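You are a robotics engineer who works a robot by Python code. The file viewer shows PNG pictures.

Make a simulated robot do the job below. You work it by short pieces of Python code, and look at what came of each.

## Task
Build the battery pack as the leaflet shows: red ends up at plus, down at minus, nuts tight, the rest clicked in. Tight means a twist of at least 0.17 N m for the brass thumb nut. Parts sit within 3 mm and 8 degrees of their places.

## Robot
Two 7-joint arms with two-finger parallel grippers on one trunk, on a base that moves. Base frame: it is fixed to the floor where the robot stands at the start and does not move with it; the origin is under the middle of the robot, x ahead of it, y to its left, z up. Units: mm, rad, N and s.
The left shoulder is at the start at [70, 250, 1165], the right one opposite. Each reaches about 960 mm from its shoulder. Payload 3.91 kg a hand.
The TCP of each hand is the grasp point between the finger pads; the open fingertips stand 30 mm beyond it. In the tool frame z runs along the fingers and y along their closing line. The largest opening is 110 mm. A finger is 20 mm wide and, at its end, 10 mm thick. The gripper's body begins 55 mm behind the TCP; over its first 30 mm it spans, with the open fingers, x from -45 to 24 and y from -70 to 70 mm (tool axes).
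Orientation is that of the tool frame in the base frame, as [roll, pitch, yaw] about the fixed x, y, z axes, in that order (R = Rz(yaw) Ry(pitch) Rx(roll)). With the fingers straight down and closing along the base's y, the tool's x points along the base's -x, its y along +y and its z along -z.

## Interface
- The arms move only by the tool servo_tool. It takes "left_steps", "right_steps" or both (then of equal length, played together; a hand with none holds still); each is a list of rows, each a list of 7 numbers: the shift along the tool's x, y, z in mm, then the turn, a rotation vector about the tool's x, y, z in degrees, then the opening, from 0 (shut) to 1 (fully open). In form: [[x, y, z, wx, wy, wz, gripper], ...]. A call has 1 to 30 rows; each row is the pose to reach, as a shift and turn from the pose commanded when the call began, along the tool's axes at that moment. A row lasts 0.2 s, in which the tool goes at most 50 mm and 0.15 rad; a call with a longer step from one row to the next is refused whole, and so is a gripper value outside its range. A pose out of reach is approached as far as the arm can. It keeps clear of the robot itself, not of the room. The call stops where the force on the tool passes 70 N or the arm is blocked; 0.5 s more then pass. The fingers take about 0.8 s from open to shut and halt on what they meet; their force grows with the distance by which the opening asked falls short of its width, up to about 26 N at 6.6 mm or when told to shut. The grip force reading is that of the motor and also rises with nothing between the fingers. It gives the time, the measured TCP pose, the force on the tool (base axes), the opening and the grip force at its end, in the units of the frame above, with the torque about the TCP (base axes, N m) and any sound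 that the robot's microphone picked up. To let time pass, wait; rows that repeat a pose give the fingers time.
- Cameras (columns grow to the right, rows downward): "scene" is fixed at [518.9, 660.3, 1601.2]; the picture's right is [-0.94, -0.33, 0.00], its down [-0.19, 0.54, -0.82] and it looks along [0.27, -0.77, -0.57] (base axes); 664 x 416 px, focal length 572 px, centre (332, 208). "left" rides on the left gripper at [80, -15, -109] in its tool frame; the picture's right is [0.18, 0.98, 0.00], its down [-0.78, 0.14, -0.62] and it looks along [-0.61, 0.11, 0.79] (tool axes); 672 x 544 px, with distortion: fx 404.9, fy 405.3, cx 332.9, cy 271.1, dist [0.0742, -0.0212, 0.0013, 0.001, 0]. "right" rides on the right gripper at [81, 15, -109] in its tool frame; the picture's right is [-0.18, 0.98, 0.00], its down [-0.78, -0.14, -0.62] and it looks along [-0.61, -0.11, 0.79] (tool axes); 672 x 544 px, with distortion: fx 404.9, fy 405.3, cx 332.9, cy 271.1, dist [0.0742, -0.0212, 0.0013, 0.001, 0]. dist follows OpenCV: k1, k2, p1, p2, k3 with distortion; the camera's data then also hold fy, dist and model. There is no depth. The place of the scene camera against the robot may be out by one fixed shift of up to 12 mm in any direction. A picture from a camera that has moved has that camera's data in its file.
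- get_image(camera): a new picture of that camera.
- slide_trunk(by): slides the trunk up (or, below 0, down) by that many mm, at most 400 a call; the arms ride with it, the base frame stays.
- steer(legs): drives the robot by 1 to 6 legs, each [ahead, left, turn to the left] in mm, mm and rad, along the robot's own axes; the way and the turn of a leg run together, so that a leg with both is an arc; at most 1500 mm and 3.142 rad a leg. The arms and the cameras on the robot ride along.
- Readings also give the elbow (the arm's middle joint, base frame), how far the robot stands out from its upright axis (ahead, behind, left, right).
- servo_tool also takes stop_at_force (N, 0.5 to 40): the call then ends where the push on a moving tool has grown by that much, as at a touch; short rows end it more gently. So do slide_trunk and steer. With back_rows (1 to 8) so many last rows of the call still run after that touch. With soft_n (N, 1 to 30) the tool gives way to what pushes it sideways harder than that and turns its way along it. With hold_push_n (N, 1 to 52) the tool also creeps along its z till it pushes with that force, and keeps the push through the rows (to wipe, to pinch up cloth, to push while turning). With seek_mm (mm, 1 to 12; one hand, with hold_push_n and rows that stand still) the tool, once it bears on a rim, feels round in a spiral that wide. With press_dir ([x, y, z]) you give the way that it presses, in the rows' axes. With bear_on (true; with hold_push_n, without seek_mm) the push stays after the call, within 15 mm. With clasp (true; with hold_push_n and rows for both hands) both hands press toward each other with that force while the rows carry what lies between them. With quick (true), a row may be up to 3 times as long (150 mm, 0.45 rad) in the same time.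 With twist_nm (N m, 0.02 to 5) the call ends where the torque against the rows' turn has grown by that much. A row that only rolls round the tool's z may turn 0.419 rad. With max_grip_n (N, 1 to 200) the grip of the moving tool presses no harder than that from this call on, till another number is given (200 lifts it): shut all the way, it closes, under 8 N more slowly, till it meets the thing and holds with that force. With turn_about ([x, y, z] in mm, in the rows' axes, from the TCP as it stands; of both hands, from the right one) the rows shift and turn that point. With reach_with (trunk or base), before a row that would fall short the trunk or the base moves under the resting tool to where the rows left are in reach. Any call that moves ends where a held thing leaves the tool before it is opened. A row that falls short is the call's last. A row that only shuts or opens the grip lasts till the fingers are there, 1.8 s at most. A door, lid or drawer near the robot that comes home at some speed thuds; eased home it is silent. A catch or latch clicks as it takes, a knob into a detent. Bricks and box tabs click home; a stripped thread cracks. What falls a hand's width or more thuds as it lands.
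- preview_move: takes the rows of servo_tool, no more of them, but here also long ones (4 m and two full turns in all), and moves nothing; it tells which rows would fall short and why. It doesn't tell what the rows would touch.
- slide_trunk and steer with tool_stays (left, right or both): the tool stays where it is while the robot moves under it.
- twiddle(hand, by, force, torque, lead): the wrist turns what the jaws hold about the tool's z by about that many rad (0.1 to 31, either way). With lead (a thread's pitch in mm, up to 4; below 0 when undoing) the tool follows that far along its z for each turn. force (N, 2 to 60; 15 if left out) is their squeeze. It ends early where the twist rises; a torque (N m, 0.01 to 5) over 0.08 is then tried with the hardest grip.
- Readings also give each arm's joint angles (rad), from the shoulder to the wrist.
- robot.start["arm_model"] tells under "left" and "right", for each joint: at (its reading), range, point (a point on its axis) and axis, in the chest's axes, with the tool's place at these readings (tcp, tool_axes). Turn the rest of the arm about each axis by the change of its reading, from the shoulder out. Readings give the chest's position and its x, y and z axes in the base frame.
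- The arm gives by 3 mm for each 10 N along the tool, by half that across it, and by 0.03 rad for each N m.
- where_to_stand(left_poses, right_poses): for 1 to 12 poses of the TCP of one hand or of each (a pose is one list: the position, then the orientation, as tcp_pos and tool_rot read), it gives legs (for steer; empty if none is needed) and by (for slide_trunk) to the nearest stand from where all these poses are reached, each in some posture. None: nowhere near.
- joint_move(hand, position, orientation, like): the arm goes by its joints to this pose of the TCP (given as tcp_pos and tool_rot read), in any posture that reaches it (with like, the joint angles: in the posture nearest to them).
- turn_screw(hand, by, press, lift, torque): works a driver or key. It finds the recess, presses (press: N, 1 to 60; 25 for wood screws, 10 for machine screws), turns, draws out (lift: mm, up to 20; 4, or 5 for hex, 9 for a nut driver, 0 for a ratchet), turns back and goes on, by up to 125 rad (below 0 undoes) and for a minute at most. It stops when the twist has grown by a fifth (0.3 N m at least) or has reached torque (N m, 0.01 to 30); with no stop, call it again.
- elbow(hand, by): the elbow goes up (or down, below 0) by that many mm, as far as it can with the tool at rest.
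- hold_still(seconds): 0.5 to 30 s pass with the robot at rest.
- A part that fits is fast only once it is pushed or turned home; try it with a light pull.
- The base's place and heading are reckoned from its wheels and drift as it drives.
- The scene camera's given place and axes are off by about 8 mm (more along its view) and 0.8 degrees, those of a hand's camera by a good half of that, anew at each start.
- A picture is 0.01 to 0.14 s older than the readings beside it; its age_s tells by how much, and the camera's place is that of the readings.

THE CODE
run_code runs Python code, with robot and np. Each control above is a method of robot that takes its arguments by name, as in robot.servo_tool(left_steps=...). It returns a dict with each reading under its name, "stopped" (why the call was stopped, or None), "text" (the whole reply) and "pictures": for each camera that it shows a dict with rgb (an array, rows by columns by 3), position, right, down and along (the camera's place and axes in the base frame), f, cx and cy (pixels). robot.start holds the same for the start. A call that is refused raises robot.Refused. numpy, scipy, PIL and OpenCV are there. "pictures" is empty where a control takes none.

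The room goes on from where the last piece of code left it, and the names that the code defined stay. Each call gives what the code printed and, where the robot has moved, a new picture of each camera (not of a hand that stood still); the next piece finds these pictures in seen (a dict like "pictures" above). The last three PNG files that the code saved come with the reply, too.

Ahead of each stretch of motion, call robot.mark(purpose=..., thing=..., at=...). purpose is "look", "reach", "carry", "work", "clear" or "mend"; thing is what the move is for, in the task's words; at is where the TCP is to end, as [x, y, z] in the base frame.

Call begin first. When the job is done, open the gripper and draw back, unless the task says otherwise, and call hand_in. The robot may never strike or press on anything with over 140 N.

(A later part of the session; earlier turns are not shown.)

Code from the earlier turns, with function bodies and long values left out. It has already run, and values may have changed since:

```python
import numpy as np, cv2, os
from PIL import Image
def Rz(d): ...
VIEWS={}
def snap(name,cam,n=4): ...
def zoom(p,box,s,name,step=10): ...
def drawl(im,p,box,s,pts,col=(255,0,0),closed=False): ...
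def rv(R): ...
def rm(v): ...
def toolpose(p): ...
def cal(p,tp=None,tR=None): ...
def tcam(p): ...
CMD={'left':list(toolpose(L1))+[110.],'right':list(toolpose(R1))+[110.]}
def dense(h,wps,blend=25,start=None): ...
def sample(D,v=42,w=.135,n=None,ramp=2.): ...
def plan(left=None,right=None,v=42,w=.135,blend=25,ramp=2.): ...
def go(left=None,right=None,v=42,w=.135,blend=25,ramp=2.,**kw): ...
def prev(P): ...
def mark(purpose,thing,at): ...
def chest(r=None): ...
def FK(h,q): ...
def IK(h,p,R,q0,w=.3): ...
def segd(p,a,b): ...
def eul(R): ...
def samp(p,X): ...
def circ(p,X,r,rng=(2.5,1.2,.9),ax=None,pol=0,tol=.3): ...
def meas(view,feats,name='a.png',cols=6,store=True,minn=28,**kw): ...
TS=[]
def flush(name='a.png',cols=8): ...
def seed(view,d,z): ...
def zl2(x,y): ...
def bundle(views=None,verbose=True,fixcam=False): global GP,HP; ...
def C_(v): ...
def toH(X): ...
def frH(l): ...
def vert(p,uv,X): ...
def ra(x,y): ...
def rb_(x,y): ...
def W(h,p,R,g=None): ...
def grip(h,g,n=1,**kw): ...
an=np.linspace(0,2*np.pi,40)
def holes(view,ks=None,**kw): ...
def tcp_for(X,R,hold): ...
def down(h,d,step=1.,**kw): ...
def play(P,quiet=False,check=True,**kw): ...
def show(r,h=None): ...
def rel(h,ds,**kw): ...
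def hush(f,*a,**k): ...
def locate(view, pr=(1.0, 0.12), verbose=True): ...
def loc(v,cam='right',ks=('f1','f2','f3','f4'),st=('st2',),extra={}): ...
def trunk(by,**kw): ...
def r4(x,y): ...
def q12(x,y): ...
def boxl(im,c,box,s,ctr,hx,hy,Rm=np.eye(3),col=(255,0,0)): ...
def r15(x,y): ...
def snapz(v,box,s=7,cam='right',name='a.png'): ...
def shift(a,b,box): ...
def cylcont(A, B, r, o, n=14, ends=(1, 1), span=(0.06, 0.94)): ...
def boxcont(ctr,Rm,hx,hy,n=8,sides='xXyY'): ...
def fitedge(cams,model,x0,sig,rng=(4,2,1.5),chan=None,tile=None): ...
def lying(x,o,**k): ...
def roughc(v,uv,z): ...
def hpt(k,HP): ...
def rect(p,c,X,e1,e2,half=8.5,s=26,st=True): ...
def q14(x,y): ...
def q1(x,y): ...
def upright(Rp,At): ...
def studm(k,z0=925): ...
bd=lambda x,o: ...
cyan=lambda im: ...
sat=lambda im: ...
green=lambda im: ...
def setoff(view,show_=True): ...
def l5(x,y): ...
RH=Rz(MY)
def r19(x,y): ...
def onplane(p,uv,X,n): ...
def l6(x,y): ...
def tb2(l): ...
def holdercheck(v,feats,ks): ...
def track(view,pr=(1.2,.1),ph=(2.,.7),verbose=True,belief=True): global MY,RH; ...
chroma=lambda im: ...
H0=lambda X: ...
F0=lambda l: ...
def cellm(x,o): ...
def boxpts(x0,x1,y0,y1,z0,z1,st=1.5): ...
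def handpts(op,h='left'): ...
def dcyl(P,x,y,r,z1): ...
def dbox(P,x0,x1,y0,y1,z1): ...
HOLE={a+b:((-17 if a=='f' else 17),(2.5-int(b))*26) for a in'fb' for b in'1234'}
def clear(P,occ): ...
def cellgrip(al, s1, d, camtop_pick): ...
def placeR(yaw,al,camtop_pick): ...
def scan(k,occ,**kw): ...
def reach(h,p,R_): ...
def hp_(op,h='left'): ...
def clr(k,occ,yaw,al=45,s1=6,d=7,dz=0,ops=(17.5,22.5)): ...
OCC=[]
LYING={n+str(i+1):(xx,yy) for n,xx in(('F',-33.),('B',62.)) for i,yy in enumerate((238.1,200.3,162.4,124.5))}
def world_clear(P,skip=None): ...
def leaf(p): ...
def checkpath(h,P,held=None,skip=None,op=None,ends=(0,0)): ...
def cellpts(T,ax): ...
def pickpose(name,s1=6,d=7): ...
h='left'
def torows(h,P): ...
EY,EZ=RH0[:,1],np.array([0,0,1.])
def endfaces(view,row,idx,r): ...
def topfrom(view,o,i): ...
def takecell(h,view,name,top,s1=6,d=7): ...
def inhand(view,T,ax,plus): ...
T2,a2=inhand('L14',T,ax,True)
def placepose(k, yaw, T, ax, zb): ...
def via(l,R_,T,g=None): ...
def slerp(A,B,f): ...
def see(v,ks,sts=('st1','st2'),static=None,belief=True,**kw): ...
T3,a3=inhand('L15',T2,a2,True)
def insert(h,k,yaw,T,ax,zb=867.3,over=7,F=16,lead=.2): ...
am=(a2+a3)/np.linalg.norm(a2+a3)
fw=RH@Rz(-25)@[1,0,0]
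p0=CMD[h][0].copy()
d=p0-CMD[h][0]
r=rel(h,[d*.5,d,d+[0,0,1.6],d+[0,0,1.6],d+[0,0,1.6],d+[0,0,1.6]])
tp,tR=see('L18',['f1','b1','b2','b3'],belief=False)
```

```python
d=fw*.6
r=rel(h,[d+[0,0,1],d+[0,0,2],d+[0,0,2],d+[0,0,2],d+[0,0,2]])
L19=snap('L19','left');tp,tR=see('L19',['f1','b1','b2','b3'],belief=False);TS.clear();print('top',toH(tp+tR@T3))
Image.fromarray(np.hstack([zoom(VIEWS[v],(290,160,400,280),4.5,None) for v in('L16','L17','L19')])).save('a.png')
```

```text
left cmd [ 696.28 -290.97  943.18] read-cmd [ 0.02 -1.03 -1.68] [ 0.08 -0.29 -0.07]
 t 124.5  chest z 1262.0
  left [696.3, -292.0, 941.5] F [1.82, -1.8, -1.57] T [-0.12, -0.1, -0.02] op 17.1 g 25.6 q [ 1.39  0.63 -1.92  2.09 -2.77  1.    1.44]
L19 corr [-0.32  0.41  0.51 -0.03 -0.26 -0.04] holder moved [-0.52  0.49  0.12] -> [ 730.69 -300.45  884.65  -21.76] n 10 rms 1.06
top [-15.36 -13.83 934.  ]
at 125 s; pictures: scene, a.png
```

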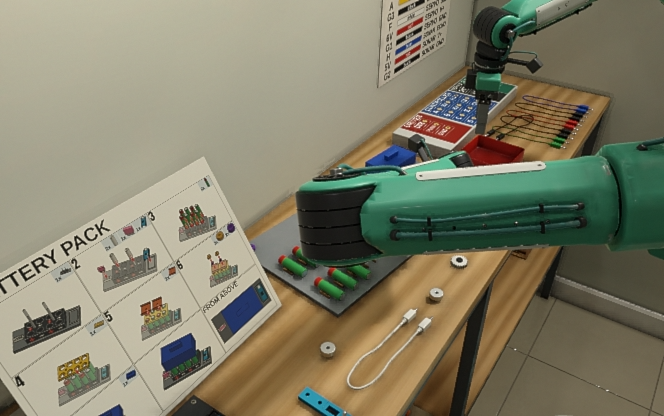

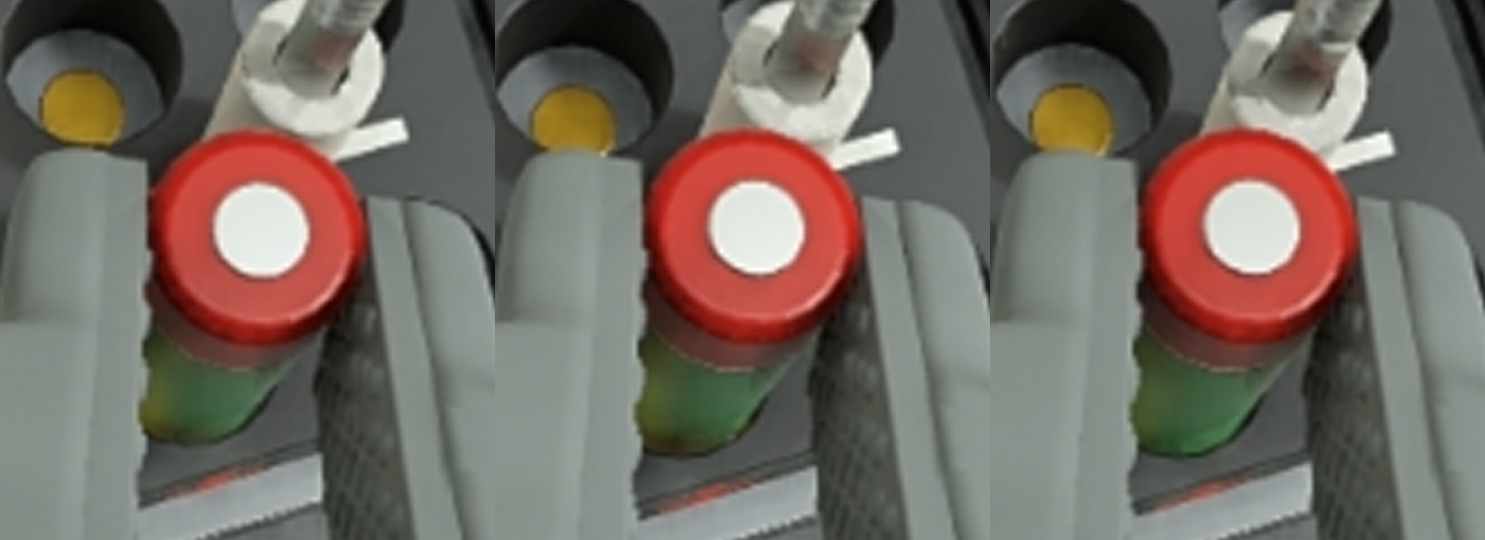

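```python
c=C_('R16');box=(280,20,420,130);im=zoom(VIEWS['R16'],box,9,None)
ring=lambda X,r: X+r*(np.outer(np.cos(an),EY)+np.outer(np.sin(an),EZ))
for xx,r_,col in[(-1,4,(255,255,0)),(-2,8,(0,255,255)),(30,7.5,(255,255,0))]: drawl(im,c,box,9,ring(F0([xx,124.5,868.3]),r_),col)
Image.fromarray(im).save('a.png')
```

```text
at 125 s; pictures: a.png
```

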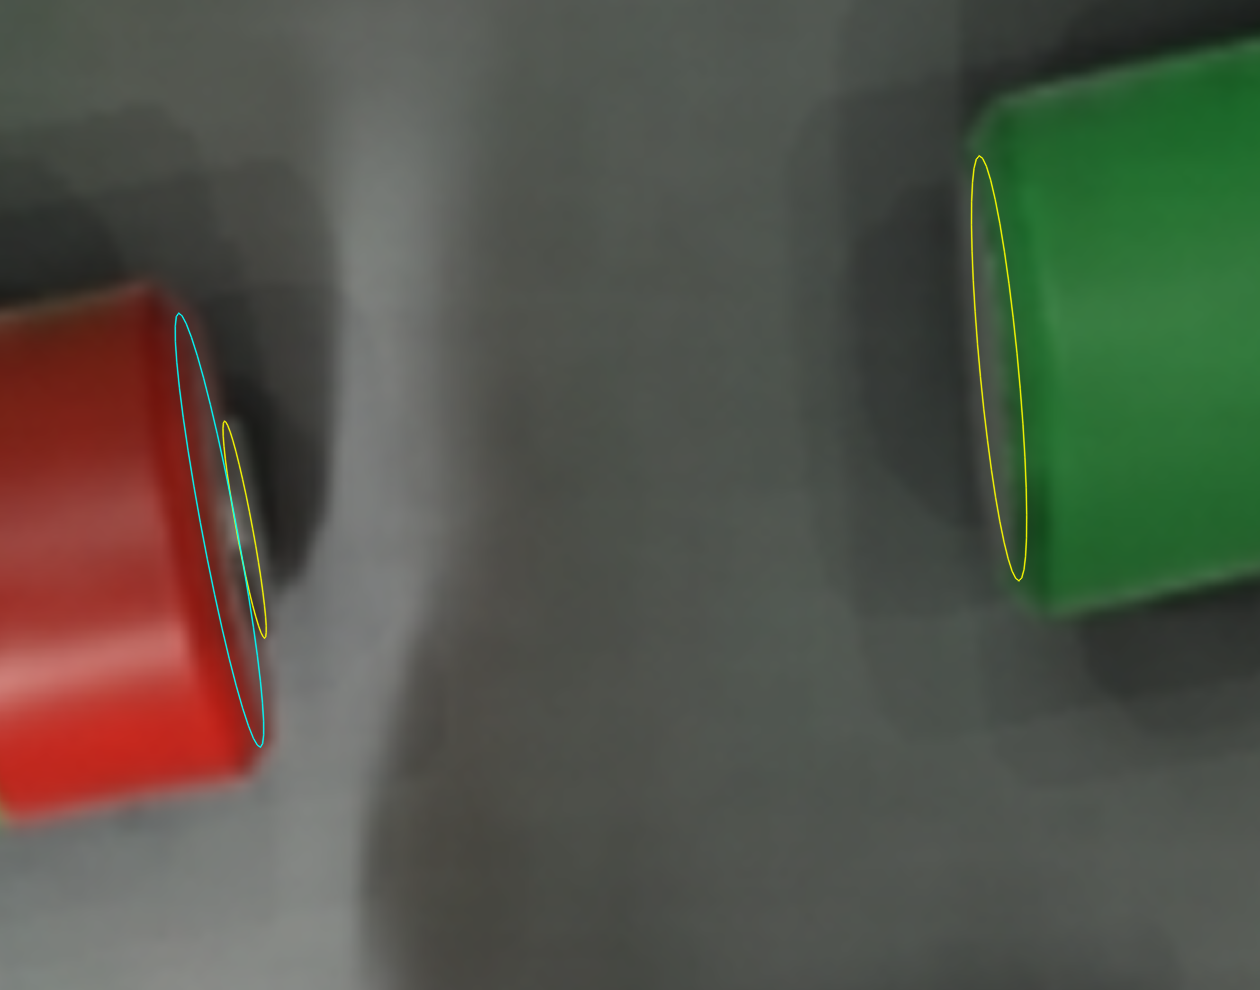

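```python
d=RH@[-1.3,.7,0];mark('work','cell',CMD[h][0]+d-[0,0,3])
r=rel(h,[d*.5+[0,0,-1.5],d+[0,0,-3],d+[0,0,-4.5],d+[0,0,-4.5]],quiet=True);print(r['left_wrist_force'])
r=grip(h,27,quiet=True);OCC.append('f3')
def topick(h,name,mids,s1=6,out=(28,20),blend=None,run=True):
    tg,RG,T,ax=pickpose(name,s1);p,R_,g=CMD[h];bk=-R_[:,2].copy();bk[2]=0;bk/=np.linalg.norm(bk)
    wp=[(p+bk*out[1]+[0,0,out[0]],R_,g)]+[via(l,slerp(R_,RG,f) if np.isscalar(f) else f,T,27) for l,f in mids]+[(tg+[0,0,48],slerp(R_,RG,.97) if np.isscalar(mids[-1][1]) else RG,27),(tg+[0,0,13],RG,27)]
    Pp=plan(**{h:wp},blend=blend or [15]+[40]*len(mids)+[22],w=.145);checkpath(h,Pp);return Pp,tg
Pp,tg=topick(h,'F3',[([-45,60,975],.45)])
mark('reach','cell',tg);r=play(Pp)
L20=snap('L20','left');o=endfaces('L20','F',(1,2,3),4.);flush('b.png');zoom(L20,(430,150,672,380),4,'a.png');
```

```text
[3.9, -3.2, 3.6]
15 rows; close: {('hand', 'holder'): (3.9, 1), ('hand', 'F3'): (5.9, 15), ('hand', 'F2'): (6.7, 15)} leaflet to arm axis 135 q [ 1.38  0.39 -1.9   0.96 -1.1   1.84  0.51] 0.0
left cmd [ 797.57 -154.54  902.78] read-cmd [-1.57  1.54 -0.68] [0.19 0.09 0.07]
 t 130.0  chest z 1267.3
  left [796.0, -153.0, 902.1] F [0.2, 0.3, 0.5] T [0.03, 0.01, 0.01] op 26.8 g 0.0 q [ 1.42  0.39 -1.98  0.98 -1.04  1.8   0.5 ]
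F 1 [ -1.   237.48 870.14] 4.03 60
F 2 [ -1.   200.12 870.14] 4.04 55
F 3 [ -1.   162.79 870.26] 4.01 57
at 130 s; pictures: scene, left, b.png, a.png
```

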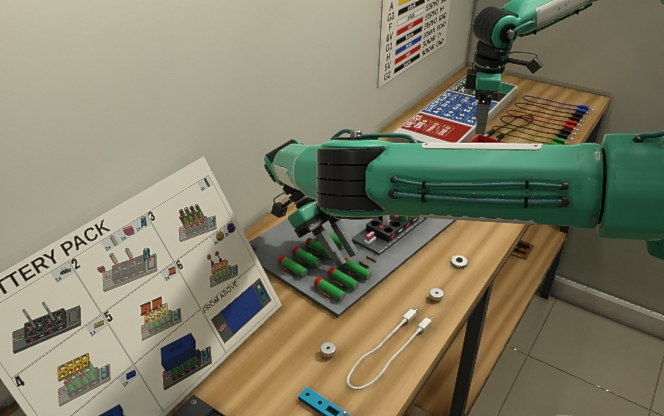

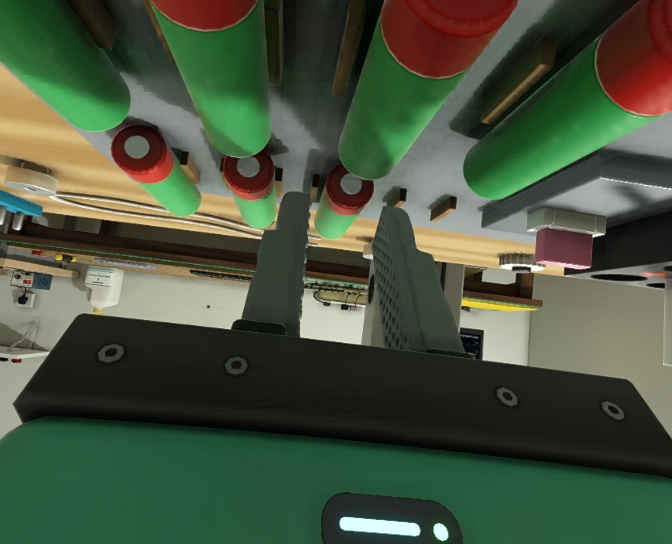

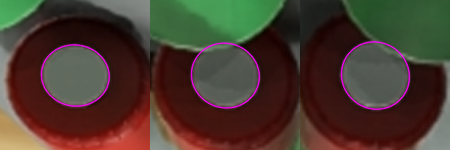

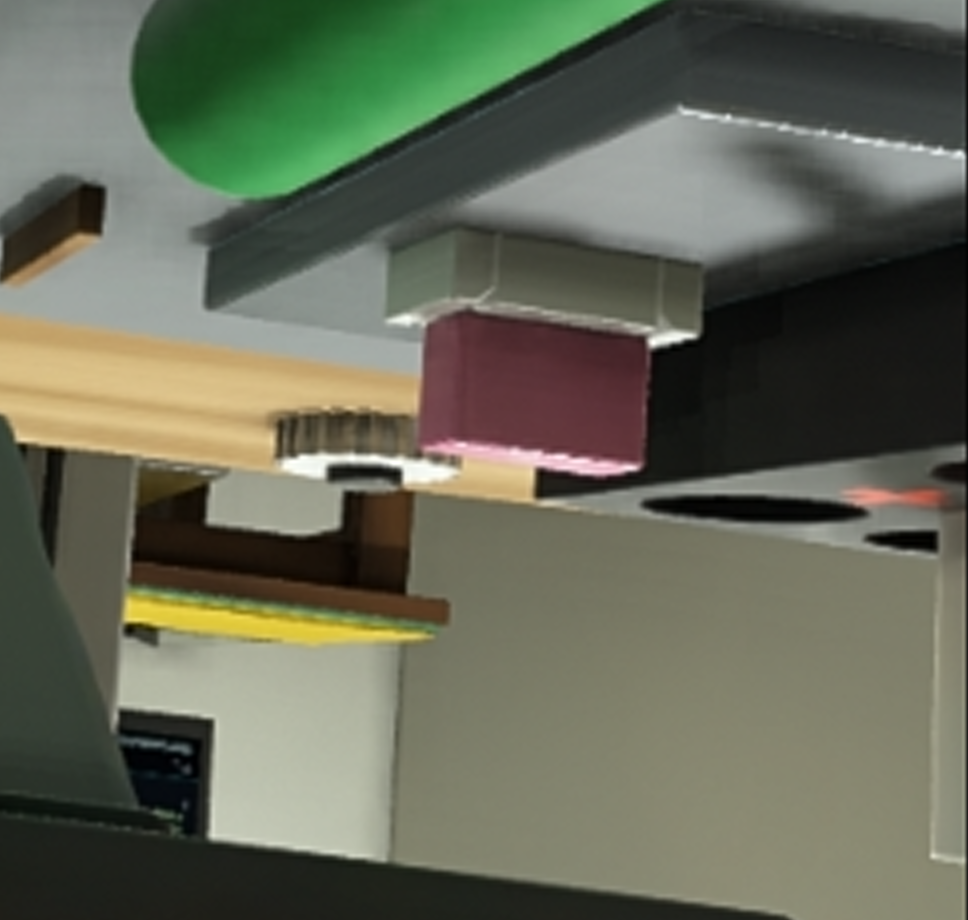

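```python
top=topfrom('L20',o,3);T,ax=takecell(h,'L20','F3',top)
L21=snap('L21','left');T2,a2=inhand('L21',T,ax,True);TS.clear();a2=(a2+ax)/np.linalg.norm(a2+ax)
LYING.pop('F3');tp_,Rp=placepose('b3',-135,T2,a2,893);p,R_,g=CMD[h]
Pp=plan(left=[(p+[0,0,55],slerp(R_,Rp,.06)),via([40,90,1000],slerp(R_,Rp,.6),T2),via([45,-3,985],Rp,T2),(tp_+[0,0,14],Rp),(tp_,Rp)],blend=[30,40,15,8],w=.145)
checkpath(h,Pp,cellpts(T2,a2),op=18,ends=(2,0));prev(Pp)
```

```text
top [ -3.48 162.48 869.38] scale 1.0174
left cmd [ 795.29 -153.55  890.67] read-cmd [0.11 0.55 1.03] [-0.    0.16  0.11]
 t 132.0  chest z 1267.2
  left [795.4, -153.0, 891.7] F [-0.09, 0.23, 0.07] T [0.04, 0.02, 0.0] op 17.8 g 6.3 q [ 1.4   0.39 -1.98  0.96 -1.05  1.78  0.49]
top off -0.015285736272139683 0.39796845365890243 r 4.05 38 end off [ 0.48 -1.05] 0.82 11
21 rows; close: {('hand', 'mat'): (9.7, 1), ('hand', 'F2'): (9.9, 1), ('held', 'holder'): (5.9, 21)} leaflet to arm axis 137 q [ 1.25  0.39 -1.44  1.12 -1.05  1.55 -1.73] 0.0
every row is in reach
at 132 s; pictures: scene, left
```

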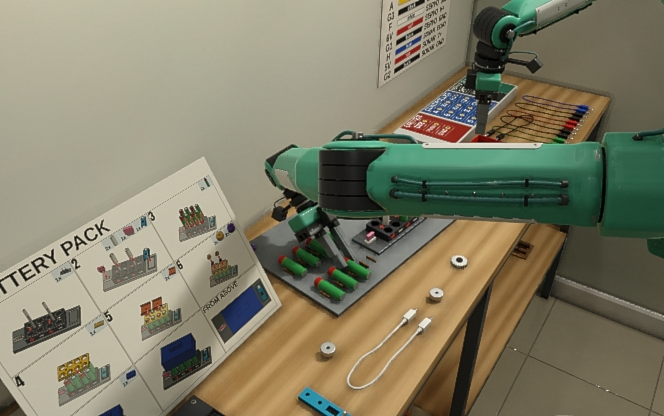

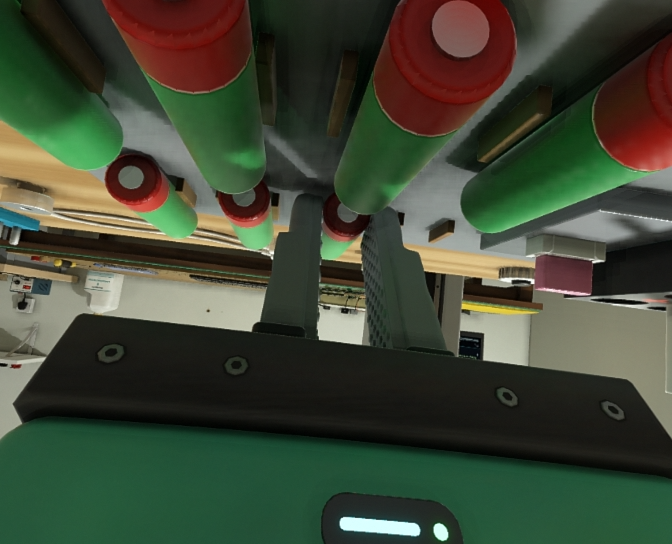

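```python
mark('carry','cell',tp_);r=play(Pp,max_grip_n=18)
L22=snapz('L22',(200,90,480,330),4.,'left')
def align(v,k,holes_,T2,a2,plus,**kw):
    tp,tR=see(v,holes_,**kw);T3,a3=inhand(v,T2,a2,plus);am=(a2+a3)/np.linalg.norm(a2+a3)
    print('foot',toH(tp+tR@(T3+65*am)),'top',toH(tp+tR@T3),HOLE[k]);TS[:]=[cv2.resize(t,(120,120)) for t in TS];flush('b.png',cols=8);return T3,am
T3,am=align('L22','b3',['f1','f2','b1','b2','b4','f4'],T2,a2,True)
```

```text
left cmd [ 761.63 -310.2   965.96] read-cmd [ 0.77 -0.5  -0.86] [0.04 0.1  0.37]
 t 136.7  chest z 1265.4
  left [762.4, -310.7, 965.1] F [-0.4, -0.2, 0.4] T [0.02, 0.02, 0.0] op 17.1 g 16.9 q [ 1.25  0.4  -1.43  1.14 -1.06  1.55 -1.72]
L22 corr [ 1.17  0.06  1.25  0.05  0.04 -0.01] holder moved [0.12 0.41 0.01] -> [ 730.95 -300.42  884.65  -21.67] n 10 rms 3.54
top off 0.03644482937682027 0.16901172076908502 r 3.93 60 end off [1.02 0.5 ] 0.91 11
foot [ 18.29 -13.22 893.27] top [ 18.98 -13.42 958.27] (17, -13.0)
at 137 s; pictures: scene, left, a.png, b.png
```

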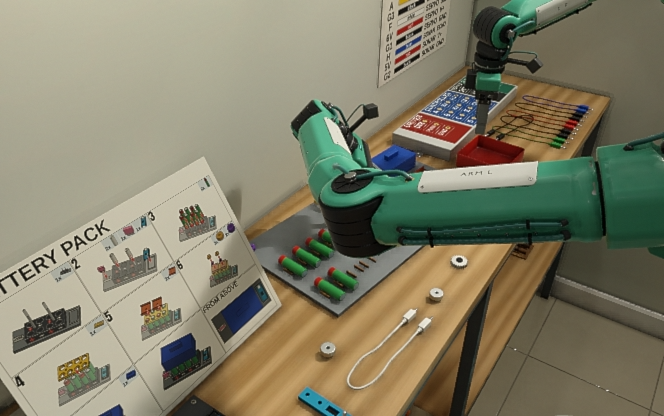

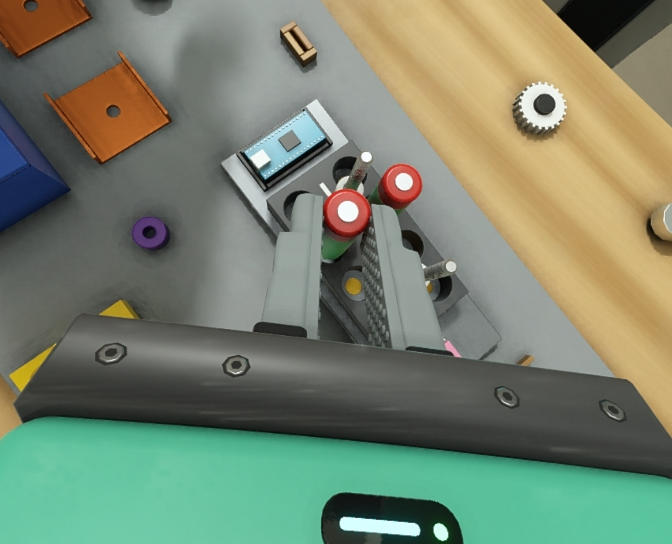

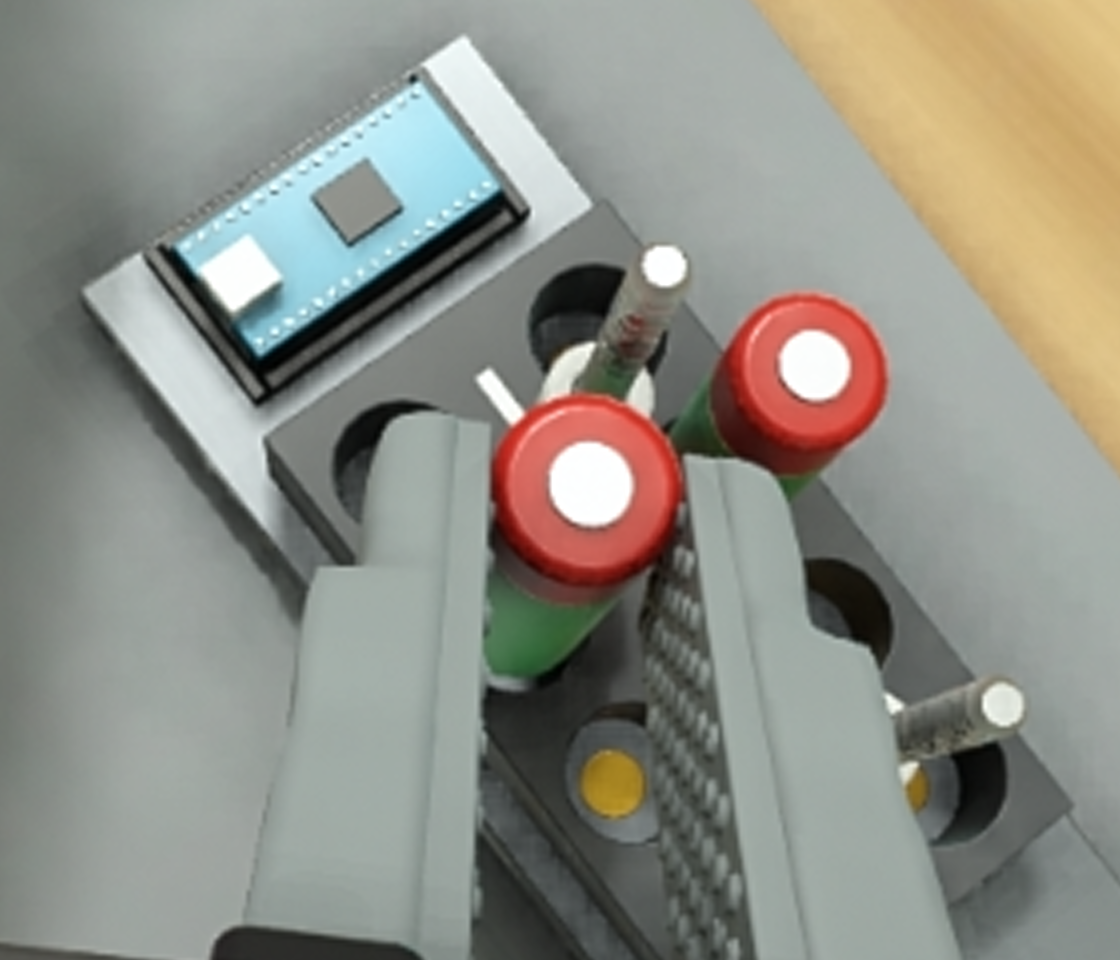

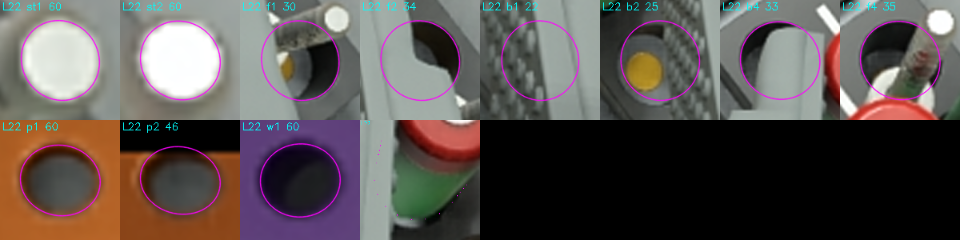

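```python
T3,am=align('L22','b3',[],T2,a2,True);os.remove('b.png')
def celltops(v,d):
    out={}
    for k,plus in d.items():
        o=circ(C_(v),frH([*HOLE[k],932.2]),4. if plus else 7.3,rng=(3,1.5,.8))
        if o: out[k]=toH(o['X']);print(' ',k,toH(o['X'])[:2]-HOLE[k],round(o['r'],2),o['n'])
    return out
celltops('L22',{'f3':1})
r=insert(h,'b3',-135,T3,am,over=4,F=8,lead=0)
L23=snap('L23','left');tp,tR=see('L23',[],belief=False);TS.clear();print('top',toH(tp+tR@T3));celltops('L23',{'f3':1});
```

```text
L22 corr [ 0.94 -0.29  1.    0.1  -0.03 -0.01] holder moved [-0.   -0.01  0.  ] -> [ 730.83 -300.84  884.65  -21.68] n 5 rms 0.39
top off 0.03644482937682027 0.16901172076908502 r 3.93 60 end off [1.02 0.5 ] 0.91 11
foot [ 18.23 -13.1  892.99] top [ 18.86 -13.37 957.99] (17, -13.0)
  f3 [-0.23  0.62] 4.0 60
left cmd [ 761.89 -310.47  940.9 ] read-cmd [-0.09  1.07  0.  ] [-0.2   0.19 -0.31]
 t 139.6 STOP chest z 1265.3
  left [761.8, -309.4, 940.9] F [0.1, -1.2, 0.4] T [0.0, 0.01, 0.0] op 17.1 g 17.5 q [ 1.22  0.39 -1.43  1.11 -1.08  1.53 -1.76]
  > stopped in row 11 (left hand): the force on the tool changed by as much as was asked
L23 corr [ 0.47  0.21 -0.29  0.05 -0.02 -0.  ] holder moved [-0.  0. -0.] -> [ 730.55 -300.45  884.65  -21.7 ] n 4 rms 0.33
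top [ 17.21 -12.35 932.73]
  f3 [-0.09  0.58] 3.97 60
at 140 s; pictures: scene, left
```

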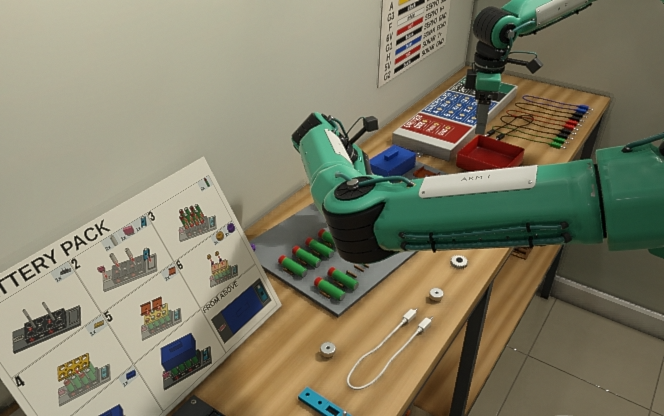

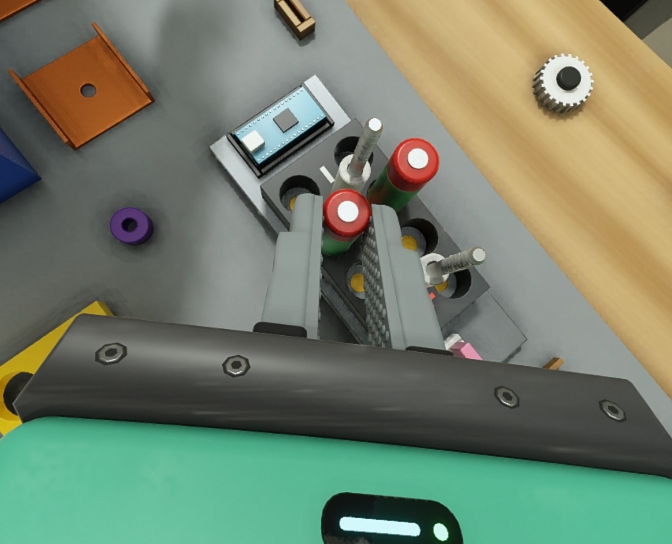

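```python
for k,occ in[('f2',['f3','b3']),('b2',['f3','b3']),('f2',['f3','b3','b2']),('b2',['f3','b3','f2'])]:
    for s1,dz in((4,0),(4,7),(3,9),(3,11)):
        ys=np.arange(-180,180,3);c=np.array([clr(k,occ,y,s1=s1,dz=dz,ops=(17.2,22)) for y in ys]);i=np.argsort(-c)[:6]
        print(k,len(occ),s1,dz,[(int(ys[j]),round(float(c[j]),1)) for j in sorted(i)])
```

```text
f2 2 4 0 [(-141, -0.4), (-138, 0.6), (-135, 1.6), (-132, 1.6), (-129, 0.5), (-126, -0.6)]
f2 2 4 7 [(-144, 0.7), (-141, 1.4), (-138, 2.1), (-135, 2.7), (-132, 1.6), (-129, 0.5)]
f2 2 3 9 [(-147, 2.0), (-144, 2.7), (-141, 3.5), (-138, 3.8), (-135, 2.7), (-132, 1.6)]
f2 2 3 11 [(-150, 2.5), (-147, 3.4), (-144, 4.1), (-141, 4.9), (-138, 3.8), (-135, 2.7)]
b2 2 4 0 [(-54, -0.6), (-51, 0.5), (-48, 1.6), (-45, 1.6), (-42, 0.6), (-39, -0.4)]
b2 2 4 7 [(-51, 0.5), (-48, 1.6), (-45, 2.7), (-42, 2.1), (-39, 1.4), (-36, 0.7)]
b2 2 3 9 [(-48, 1.6), (-45, 2.7), (-42, 3.8), (-39, 3.5), (-36, 2.7), (-33, 2.0)]
b2 2 3 11 [(-45, 2.7), (-42, 3.8), (-39, 4.9), (-36, 4.1), (-33, 3.4), (-30, 2.5)]
f2 3 4 0 [(-123, -1.6), (-117, -2.3), (-51, -2.4), (-36, -2.3), (87, -2.1), (93, -1.6)]
f2 3 4 7 [(-153, -1.0), (-150, -0.4), (-147, 0.1), (-144, 0.1), (-141, 0.0), (-138, -0.9)]
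f2 3 3 9 [(-153, 0.7), (-150, 1.2), (-147, 2.0), (-144, 2.3), (-141, 1.5), (-138, 0.9)]
f2 3 3 11 [(-153, 1.6), (-150, 2.5), (-147, 3.4), (-144, 3.7), (-141, 2.9), (-138, 2.2)]
b2 3 4 0 [(-144, -2.3), (-129, -2.4), (-63, -2.3), (-57, -1.6), (87, -1.6), (93, -2.1)]
b2 3 4 7 [(-42, -0.9), (-39, 0.0), (-36, 0.1), (-33, 0.1), (-30, -0.4), (-27, -1.0)]
b2 3 3 9 [(-42, 0.9), (-39, 1.5), (-36, 2.3), (-33, 2.0), (-30, 1.2), (-27, 0.7)]
b2 3 3 11 [(-42, 2.2), (-39, 2.9), (-36, 3.7), (-33, 3.4), (-30, 2.5), (-27, 1.6)]
at 140 s; pictures: none, as the robot has not moved
```

```python
r=grip(h,27,quiet=True);OCC.append('b3')
Pp,tg=topick(h,'B2',[([50,90,985],.45)],s1=3,out=(32,14))
mark('reach','cell',tg);r=play(Pp)
L24=snapz('L24',(200,100,480,300),4.5,'left');o=endfaces('L24','B',(1,2,3,4),7.);flush('b.png')
```

```text
15 rows; close: {('hand', 'holder'): (3.8, 1), ('hand', 'B3'): (6.7, 15), ('hand', 'B2'): (5.9, 15), ('hand', 'B1'): (7.1, 15)} leaflet to arm axis 133 q [ 1.03  0.95 -1.54  1.95 -2.81  1.   -1.79] 0.1
left cmd [ 822.47 -123.66  902.78] read-cmd [-0.67  1.16 -2.38] [-0.08 -0.13 -0.47]
 t 143.7  chest z 1264.9
  left [821.8, -122.5, 900.4] F [0.3, -0.9, 1.2] T [-0.01, 0.02, 0.01] op 27.2 g 0.1 q [ 1.19  0.96 -1.74  1.96 -2.83  0.96 -1.68]
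B 1 [ 30.   239.02 868.21] 7.08 60
B 2 [ 30.   201.13 868.25] 7.08 44
B 3 [ 30.   163.26 868.25] 7.11 60
B 4 [ 30.   124.68 868.3 ] 7.64 48
at 144 s; pictures: scene, left, a.png, b.png
```

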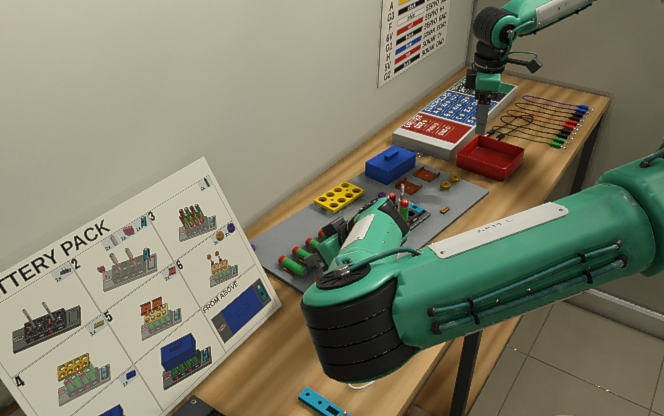

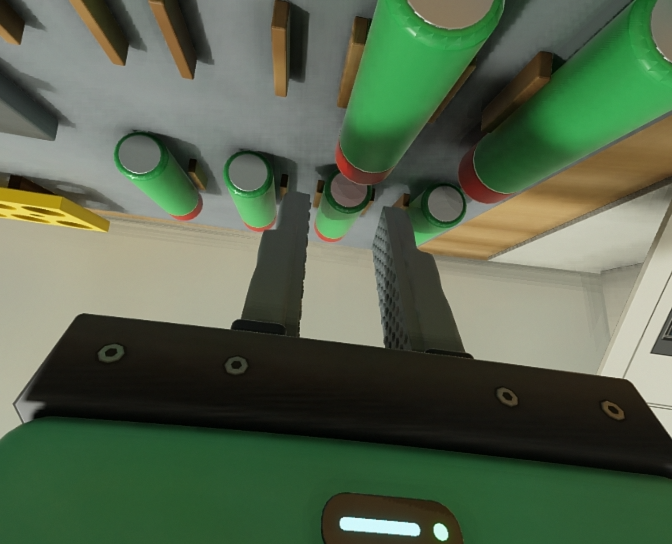

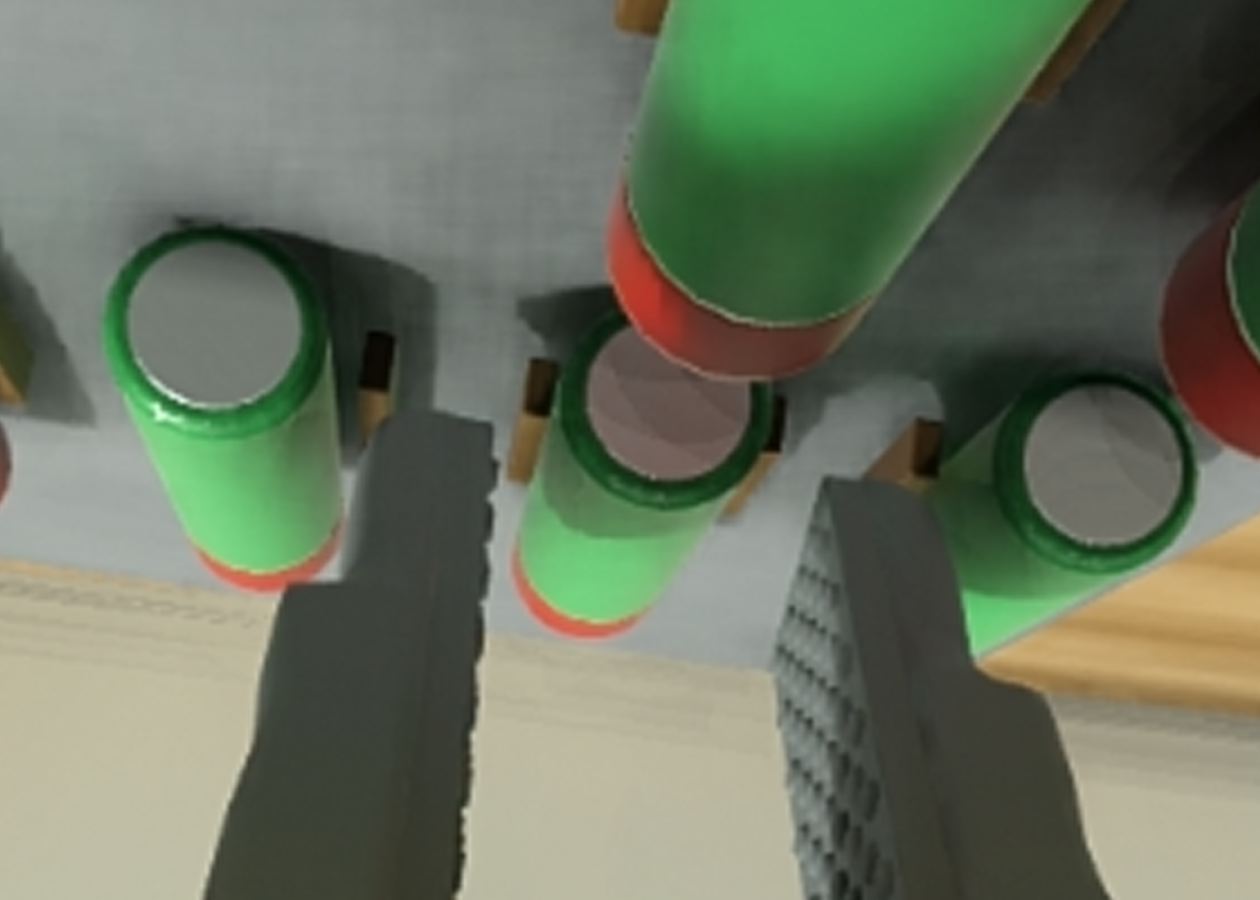

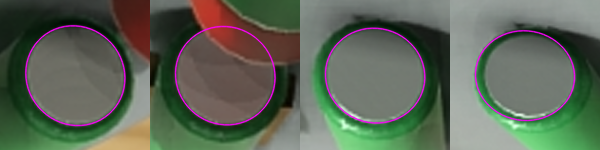

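```python
o.pop(4);top=topfrom('L24',o,2);T,ax=takecell(h,'L24','B2',top,s1=3)
def inhand(view,T,ax,plus):
    c=tcam(VIEWS[view]);yt=np.array([0,1.,0]);ut=np.cross(yt,ax)
    o=circ(c,T,4. if plus else 7.1,ax=(yt,ut),rng=(1.6,1.,.7));T2=o['X'] if o and o['n']>=30 else T
    def m(x,o_):
        B=T2+ax*63.5+x[0]*yt+x[1]*ut;P,Tn=cylcont(T2+ax*12,B,9.,o_,ends=(0,1),span=(.55,.95),n=6);return P,Tn
    x,q,n=fitedge([c],m,[0,0],[2,3],rng=(4,2,1.5),chan=chroma,tile=300)
    a2=ax*63.5+x[0]*yt+x[1]*ut;a2/=np.linalg.norm(a2);print('top off',round((T2-T)@yt,2),round((T2-T)@ut,2),'r',round(o['r'],2),o['n'],'end off',x,q,n);return T2,a2
L25=snapz('L25',(290,160,400,270),6,'left');T2,a2=inhand('L25',T,ax,False);TS.clear();a2=(a2+ax)/np.linalg.norm(a2+ax)
LYING.pop('B2');tp_,Rp=placepose('f2',-139,T2,a2,895);p,R_,g=CMD[h]
Pp=plan(left=[(p+[0,0,55],slerp(R_,Rp,.06)),via([-10,110,1020],slerp(R_,Rp,.6),T2),via([-36,22,1030],Rp,T2),via([-19,14,1022],Rp,T2),(tp_+[0,0,30],Rp),(tp_,Rp)],blend=[30,40,15,8,8],w=.145)
checkpath(h,Pp,cellpts(T2,a2),op=17.2,ends=(2,0));prev(Pp)
```

```text
top [ 30.47 201.18 868.09] scale 1.0032
left cmd [ 823.23 -123.01  889.38] read-cmd [0.47 0.11 0.82] [-0.14  0.14  0.05]
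 t 146.1  chest z 1264.8
  left [823.7, -122.9, 890.2] F [-0.2, 0.55, 0.04] T [0.01, 0.0, 0.05] op 17.7 g 4.7 q [ 1.17  0.94 -1.73  1.93 -2.84  0.96 -1.67]
top off 0.11 0.71 r 7.02 46 end off [-0.21  0.31] 0.9 10
16 rows; close: {('hand', 'holder'): (4.3, 16), ('hand', 'mat'): (8.5, 1), ('hand', 'B1'): (9.4, 1), ('hand', 'B3'): (11.3, 1), ('held', 'holder'): (5.8, 15)} leaflet to arm axis 131 q [ 1.26  0.48 -1.47  1.27 -1.05  1.56 -1.73] 0.0
every row is in reach
at 146 s; pictures: scene, left, a.png
```

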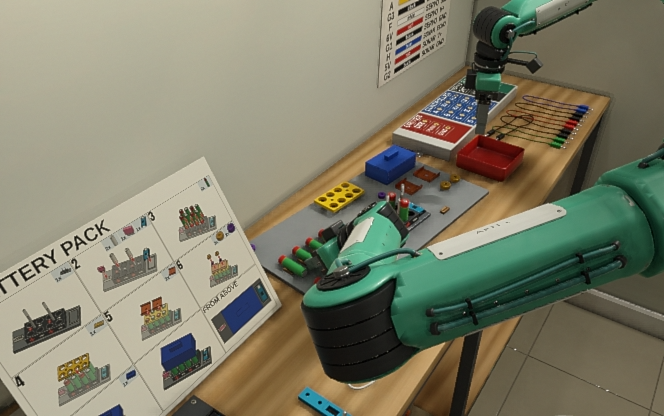

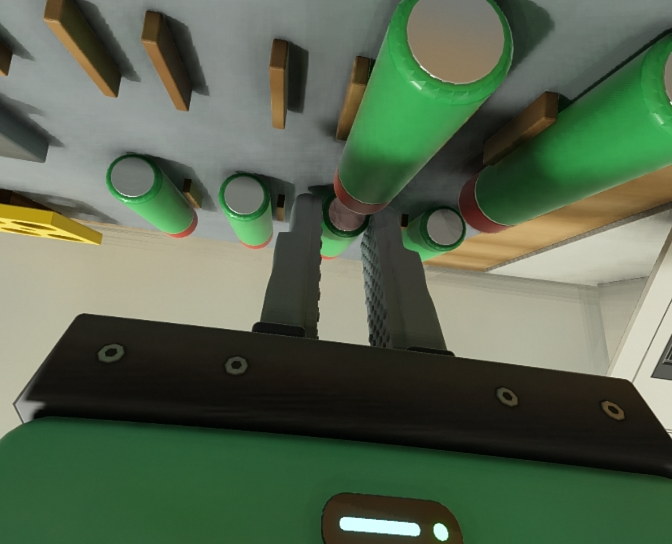

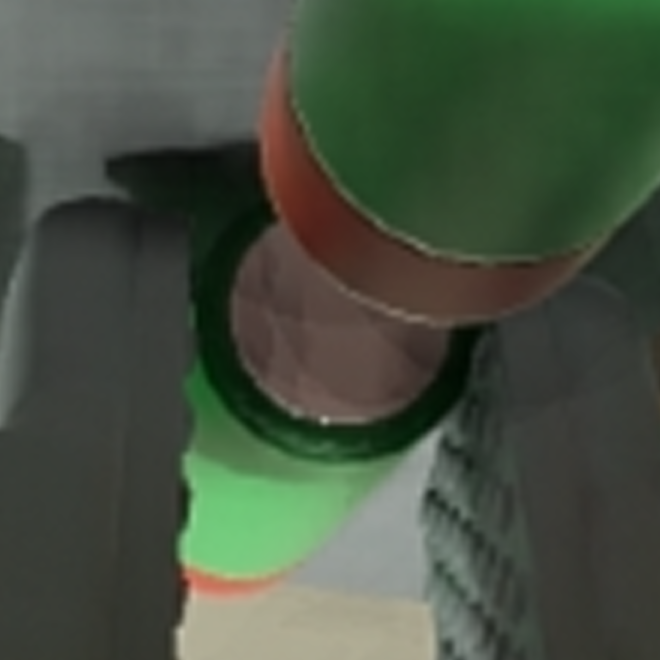

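```python
mark('carry','cell',tp_);r=play(Pp,max_grip_n=18)
L26=snapz('L26',(200,90,480,330),4.,'left');T3,am=align('L26','f2',[],T2,a2,False);celltops('L26',{'f3':1,'b3':1});
```

```text
left cmd [ 740.33 -274.94  971.2 ] read-cmd [ 2.17 -0.36  1.  ] [0.03 0.2  0.14]
 t 150.4  chest z 1264.0
  left [742.5, -275.3, 972.2] F [0.3, -0.4, 0.6] T [0.01, -0.01, -0.01] op 17.1 g 16.7 q [ 1.28  0.5  -1.48  1.28 -1.03  1.55 -1.73]
L26 corr [ 0.4  -1.04  0.16  0.01 -0.02 -0.01] holder moved [ 0.01  0.   -0.  ] -> [ 730.93 -300.48  884.65  -21.75] n 4 rms 0.29
top off 0.05 0.1 r 6.89 60 end off [0.97 0.55] 0.5 10
foot [-15.64  11.89 896.69] top [-14.91  11.75 961.68] (-17, 13.0)
  f3 [-0.34  0.57] 3.92 60
  b3 [-0.08 -0.38] 3.9 60
at 150 s; pictures: scene, left, a.png, b.png
```

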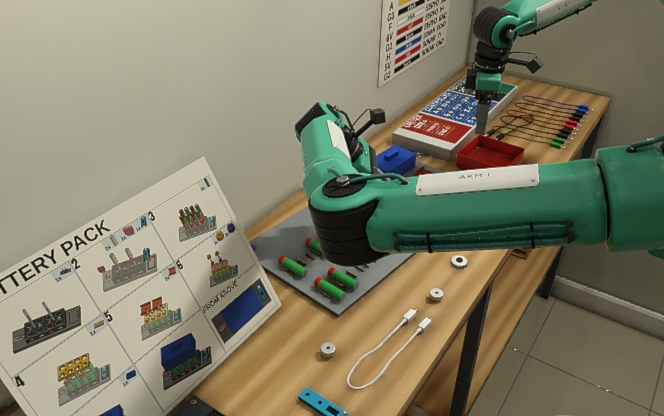

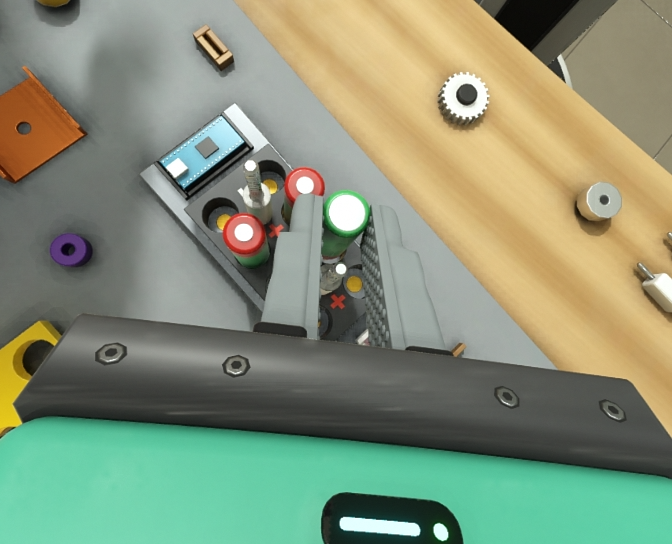

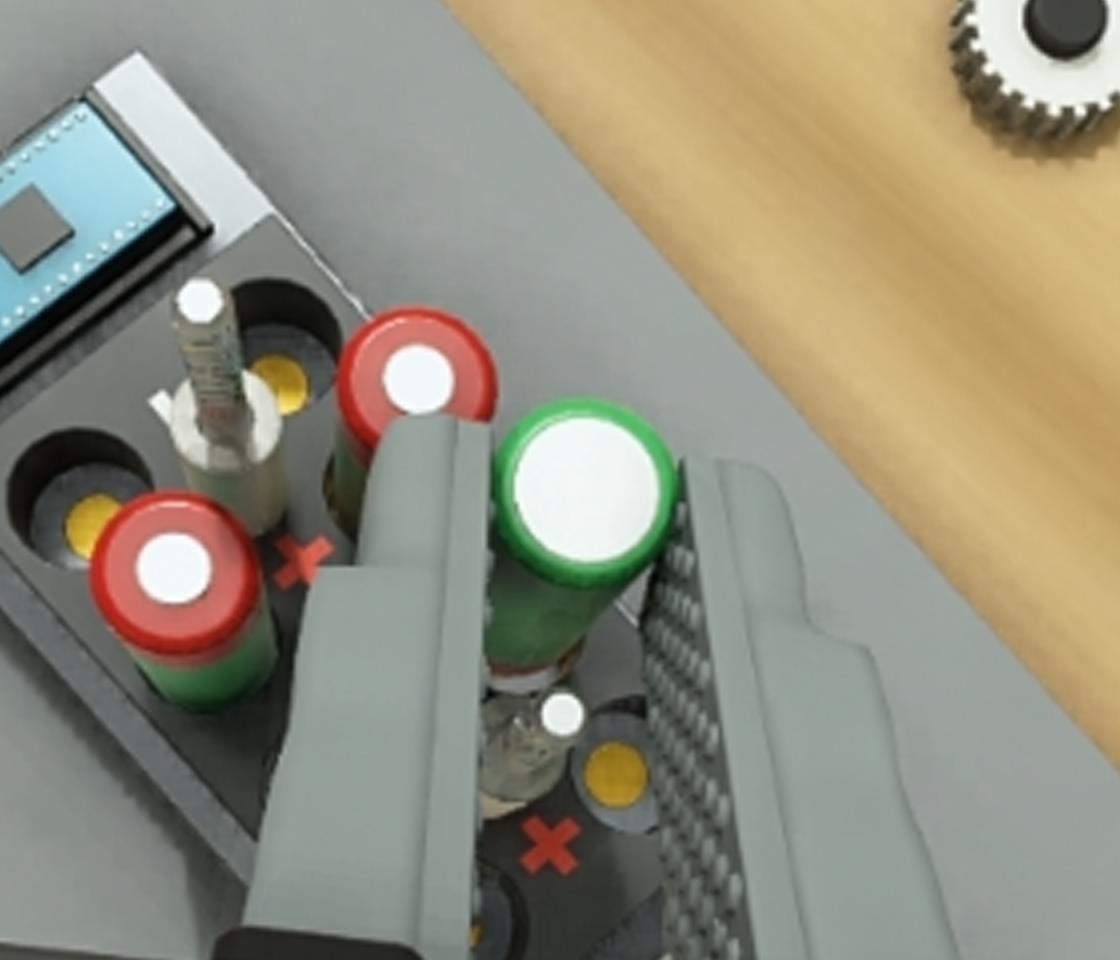

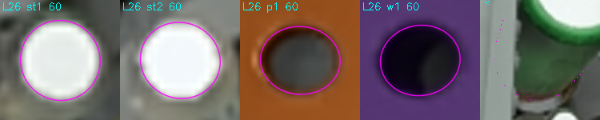

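```python
am=(3*a2+am)/np.linalg.norm(3*a2+am)
r=insert(h,'f2',-139,T3,am,zb=875,over=0,F=5)
L27=snapz('L27',(200,90,480,330),4.,'left');tp,tR=see('L27',[],belief=False);TS.clear();print('top',toH(tp+tR@T3))
```

```text
left cmd [ 740.83 -274.98  951.22] read-cmd [0.07 1.48 0.18] [-0.17 -0.41  0.39]
 t 152.4  chest z 1264.0
  left [740.9, -273.5, 951.4] F [0.7, -0.1, -0.6] T [-0.01, -0.03, -0.01] op 17.1 g 16.8 q [ 1.25  0.5  -1.49  1.28 -1.05  1.52 -1.75]
L27 corr [-0.31 -0.76  0.78 -0.02  0.   -0.01] holder moved [-0.01 -0.    0.01] -> [ 730.58 -300.5   884.65  -21.74] n 3 rms 0.05
top [-17.02  13.53 940.23]
at 152 s; pictures: scene, left, a.png
```

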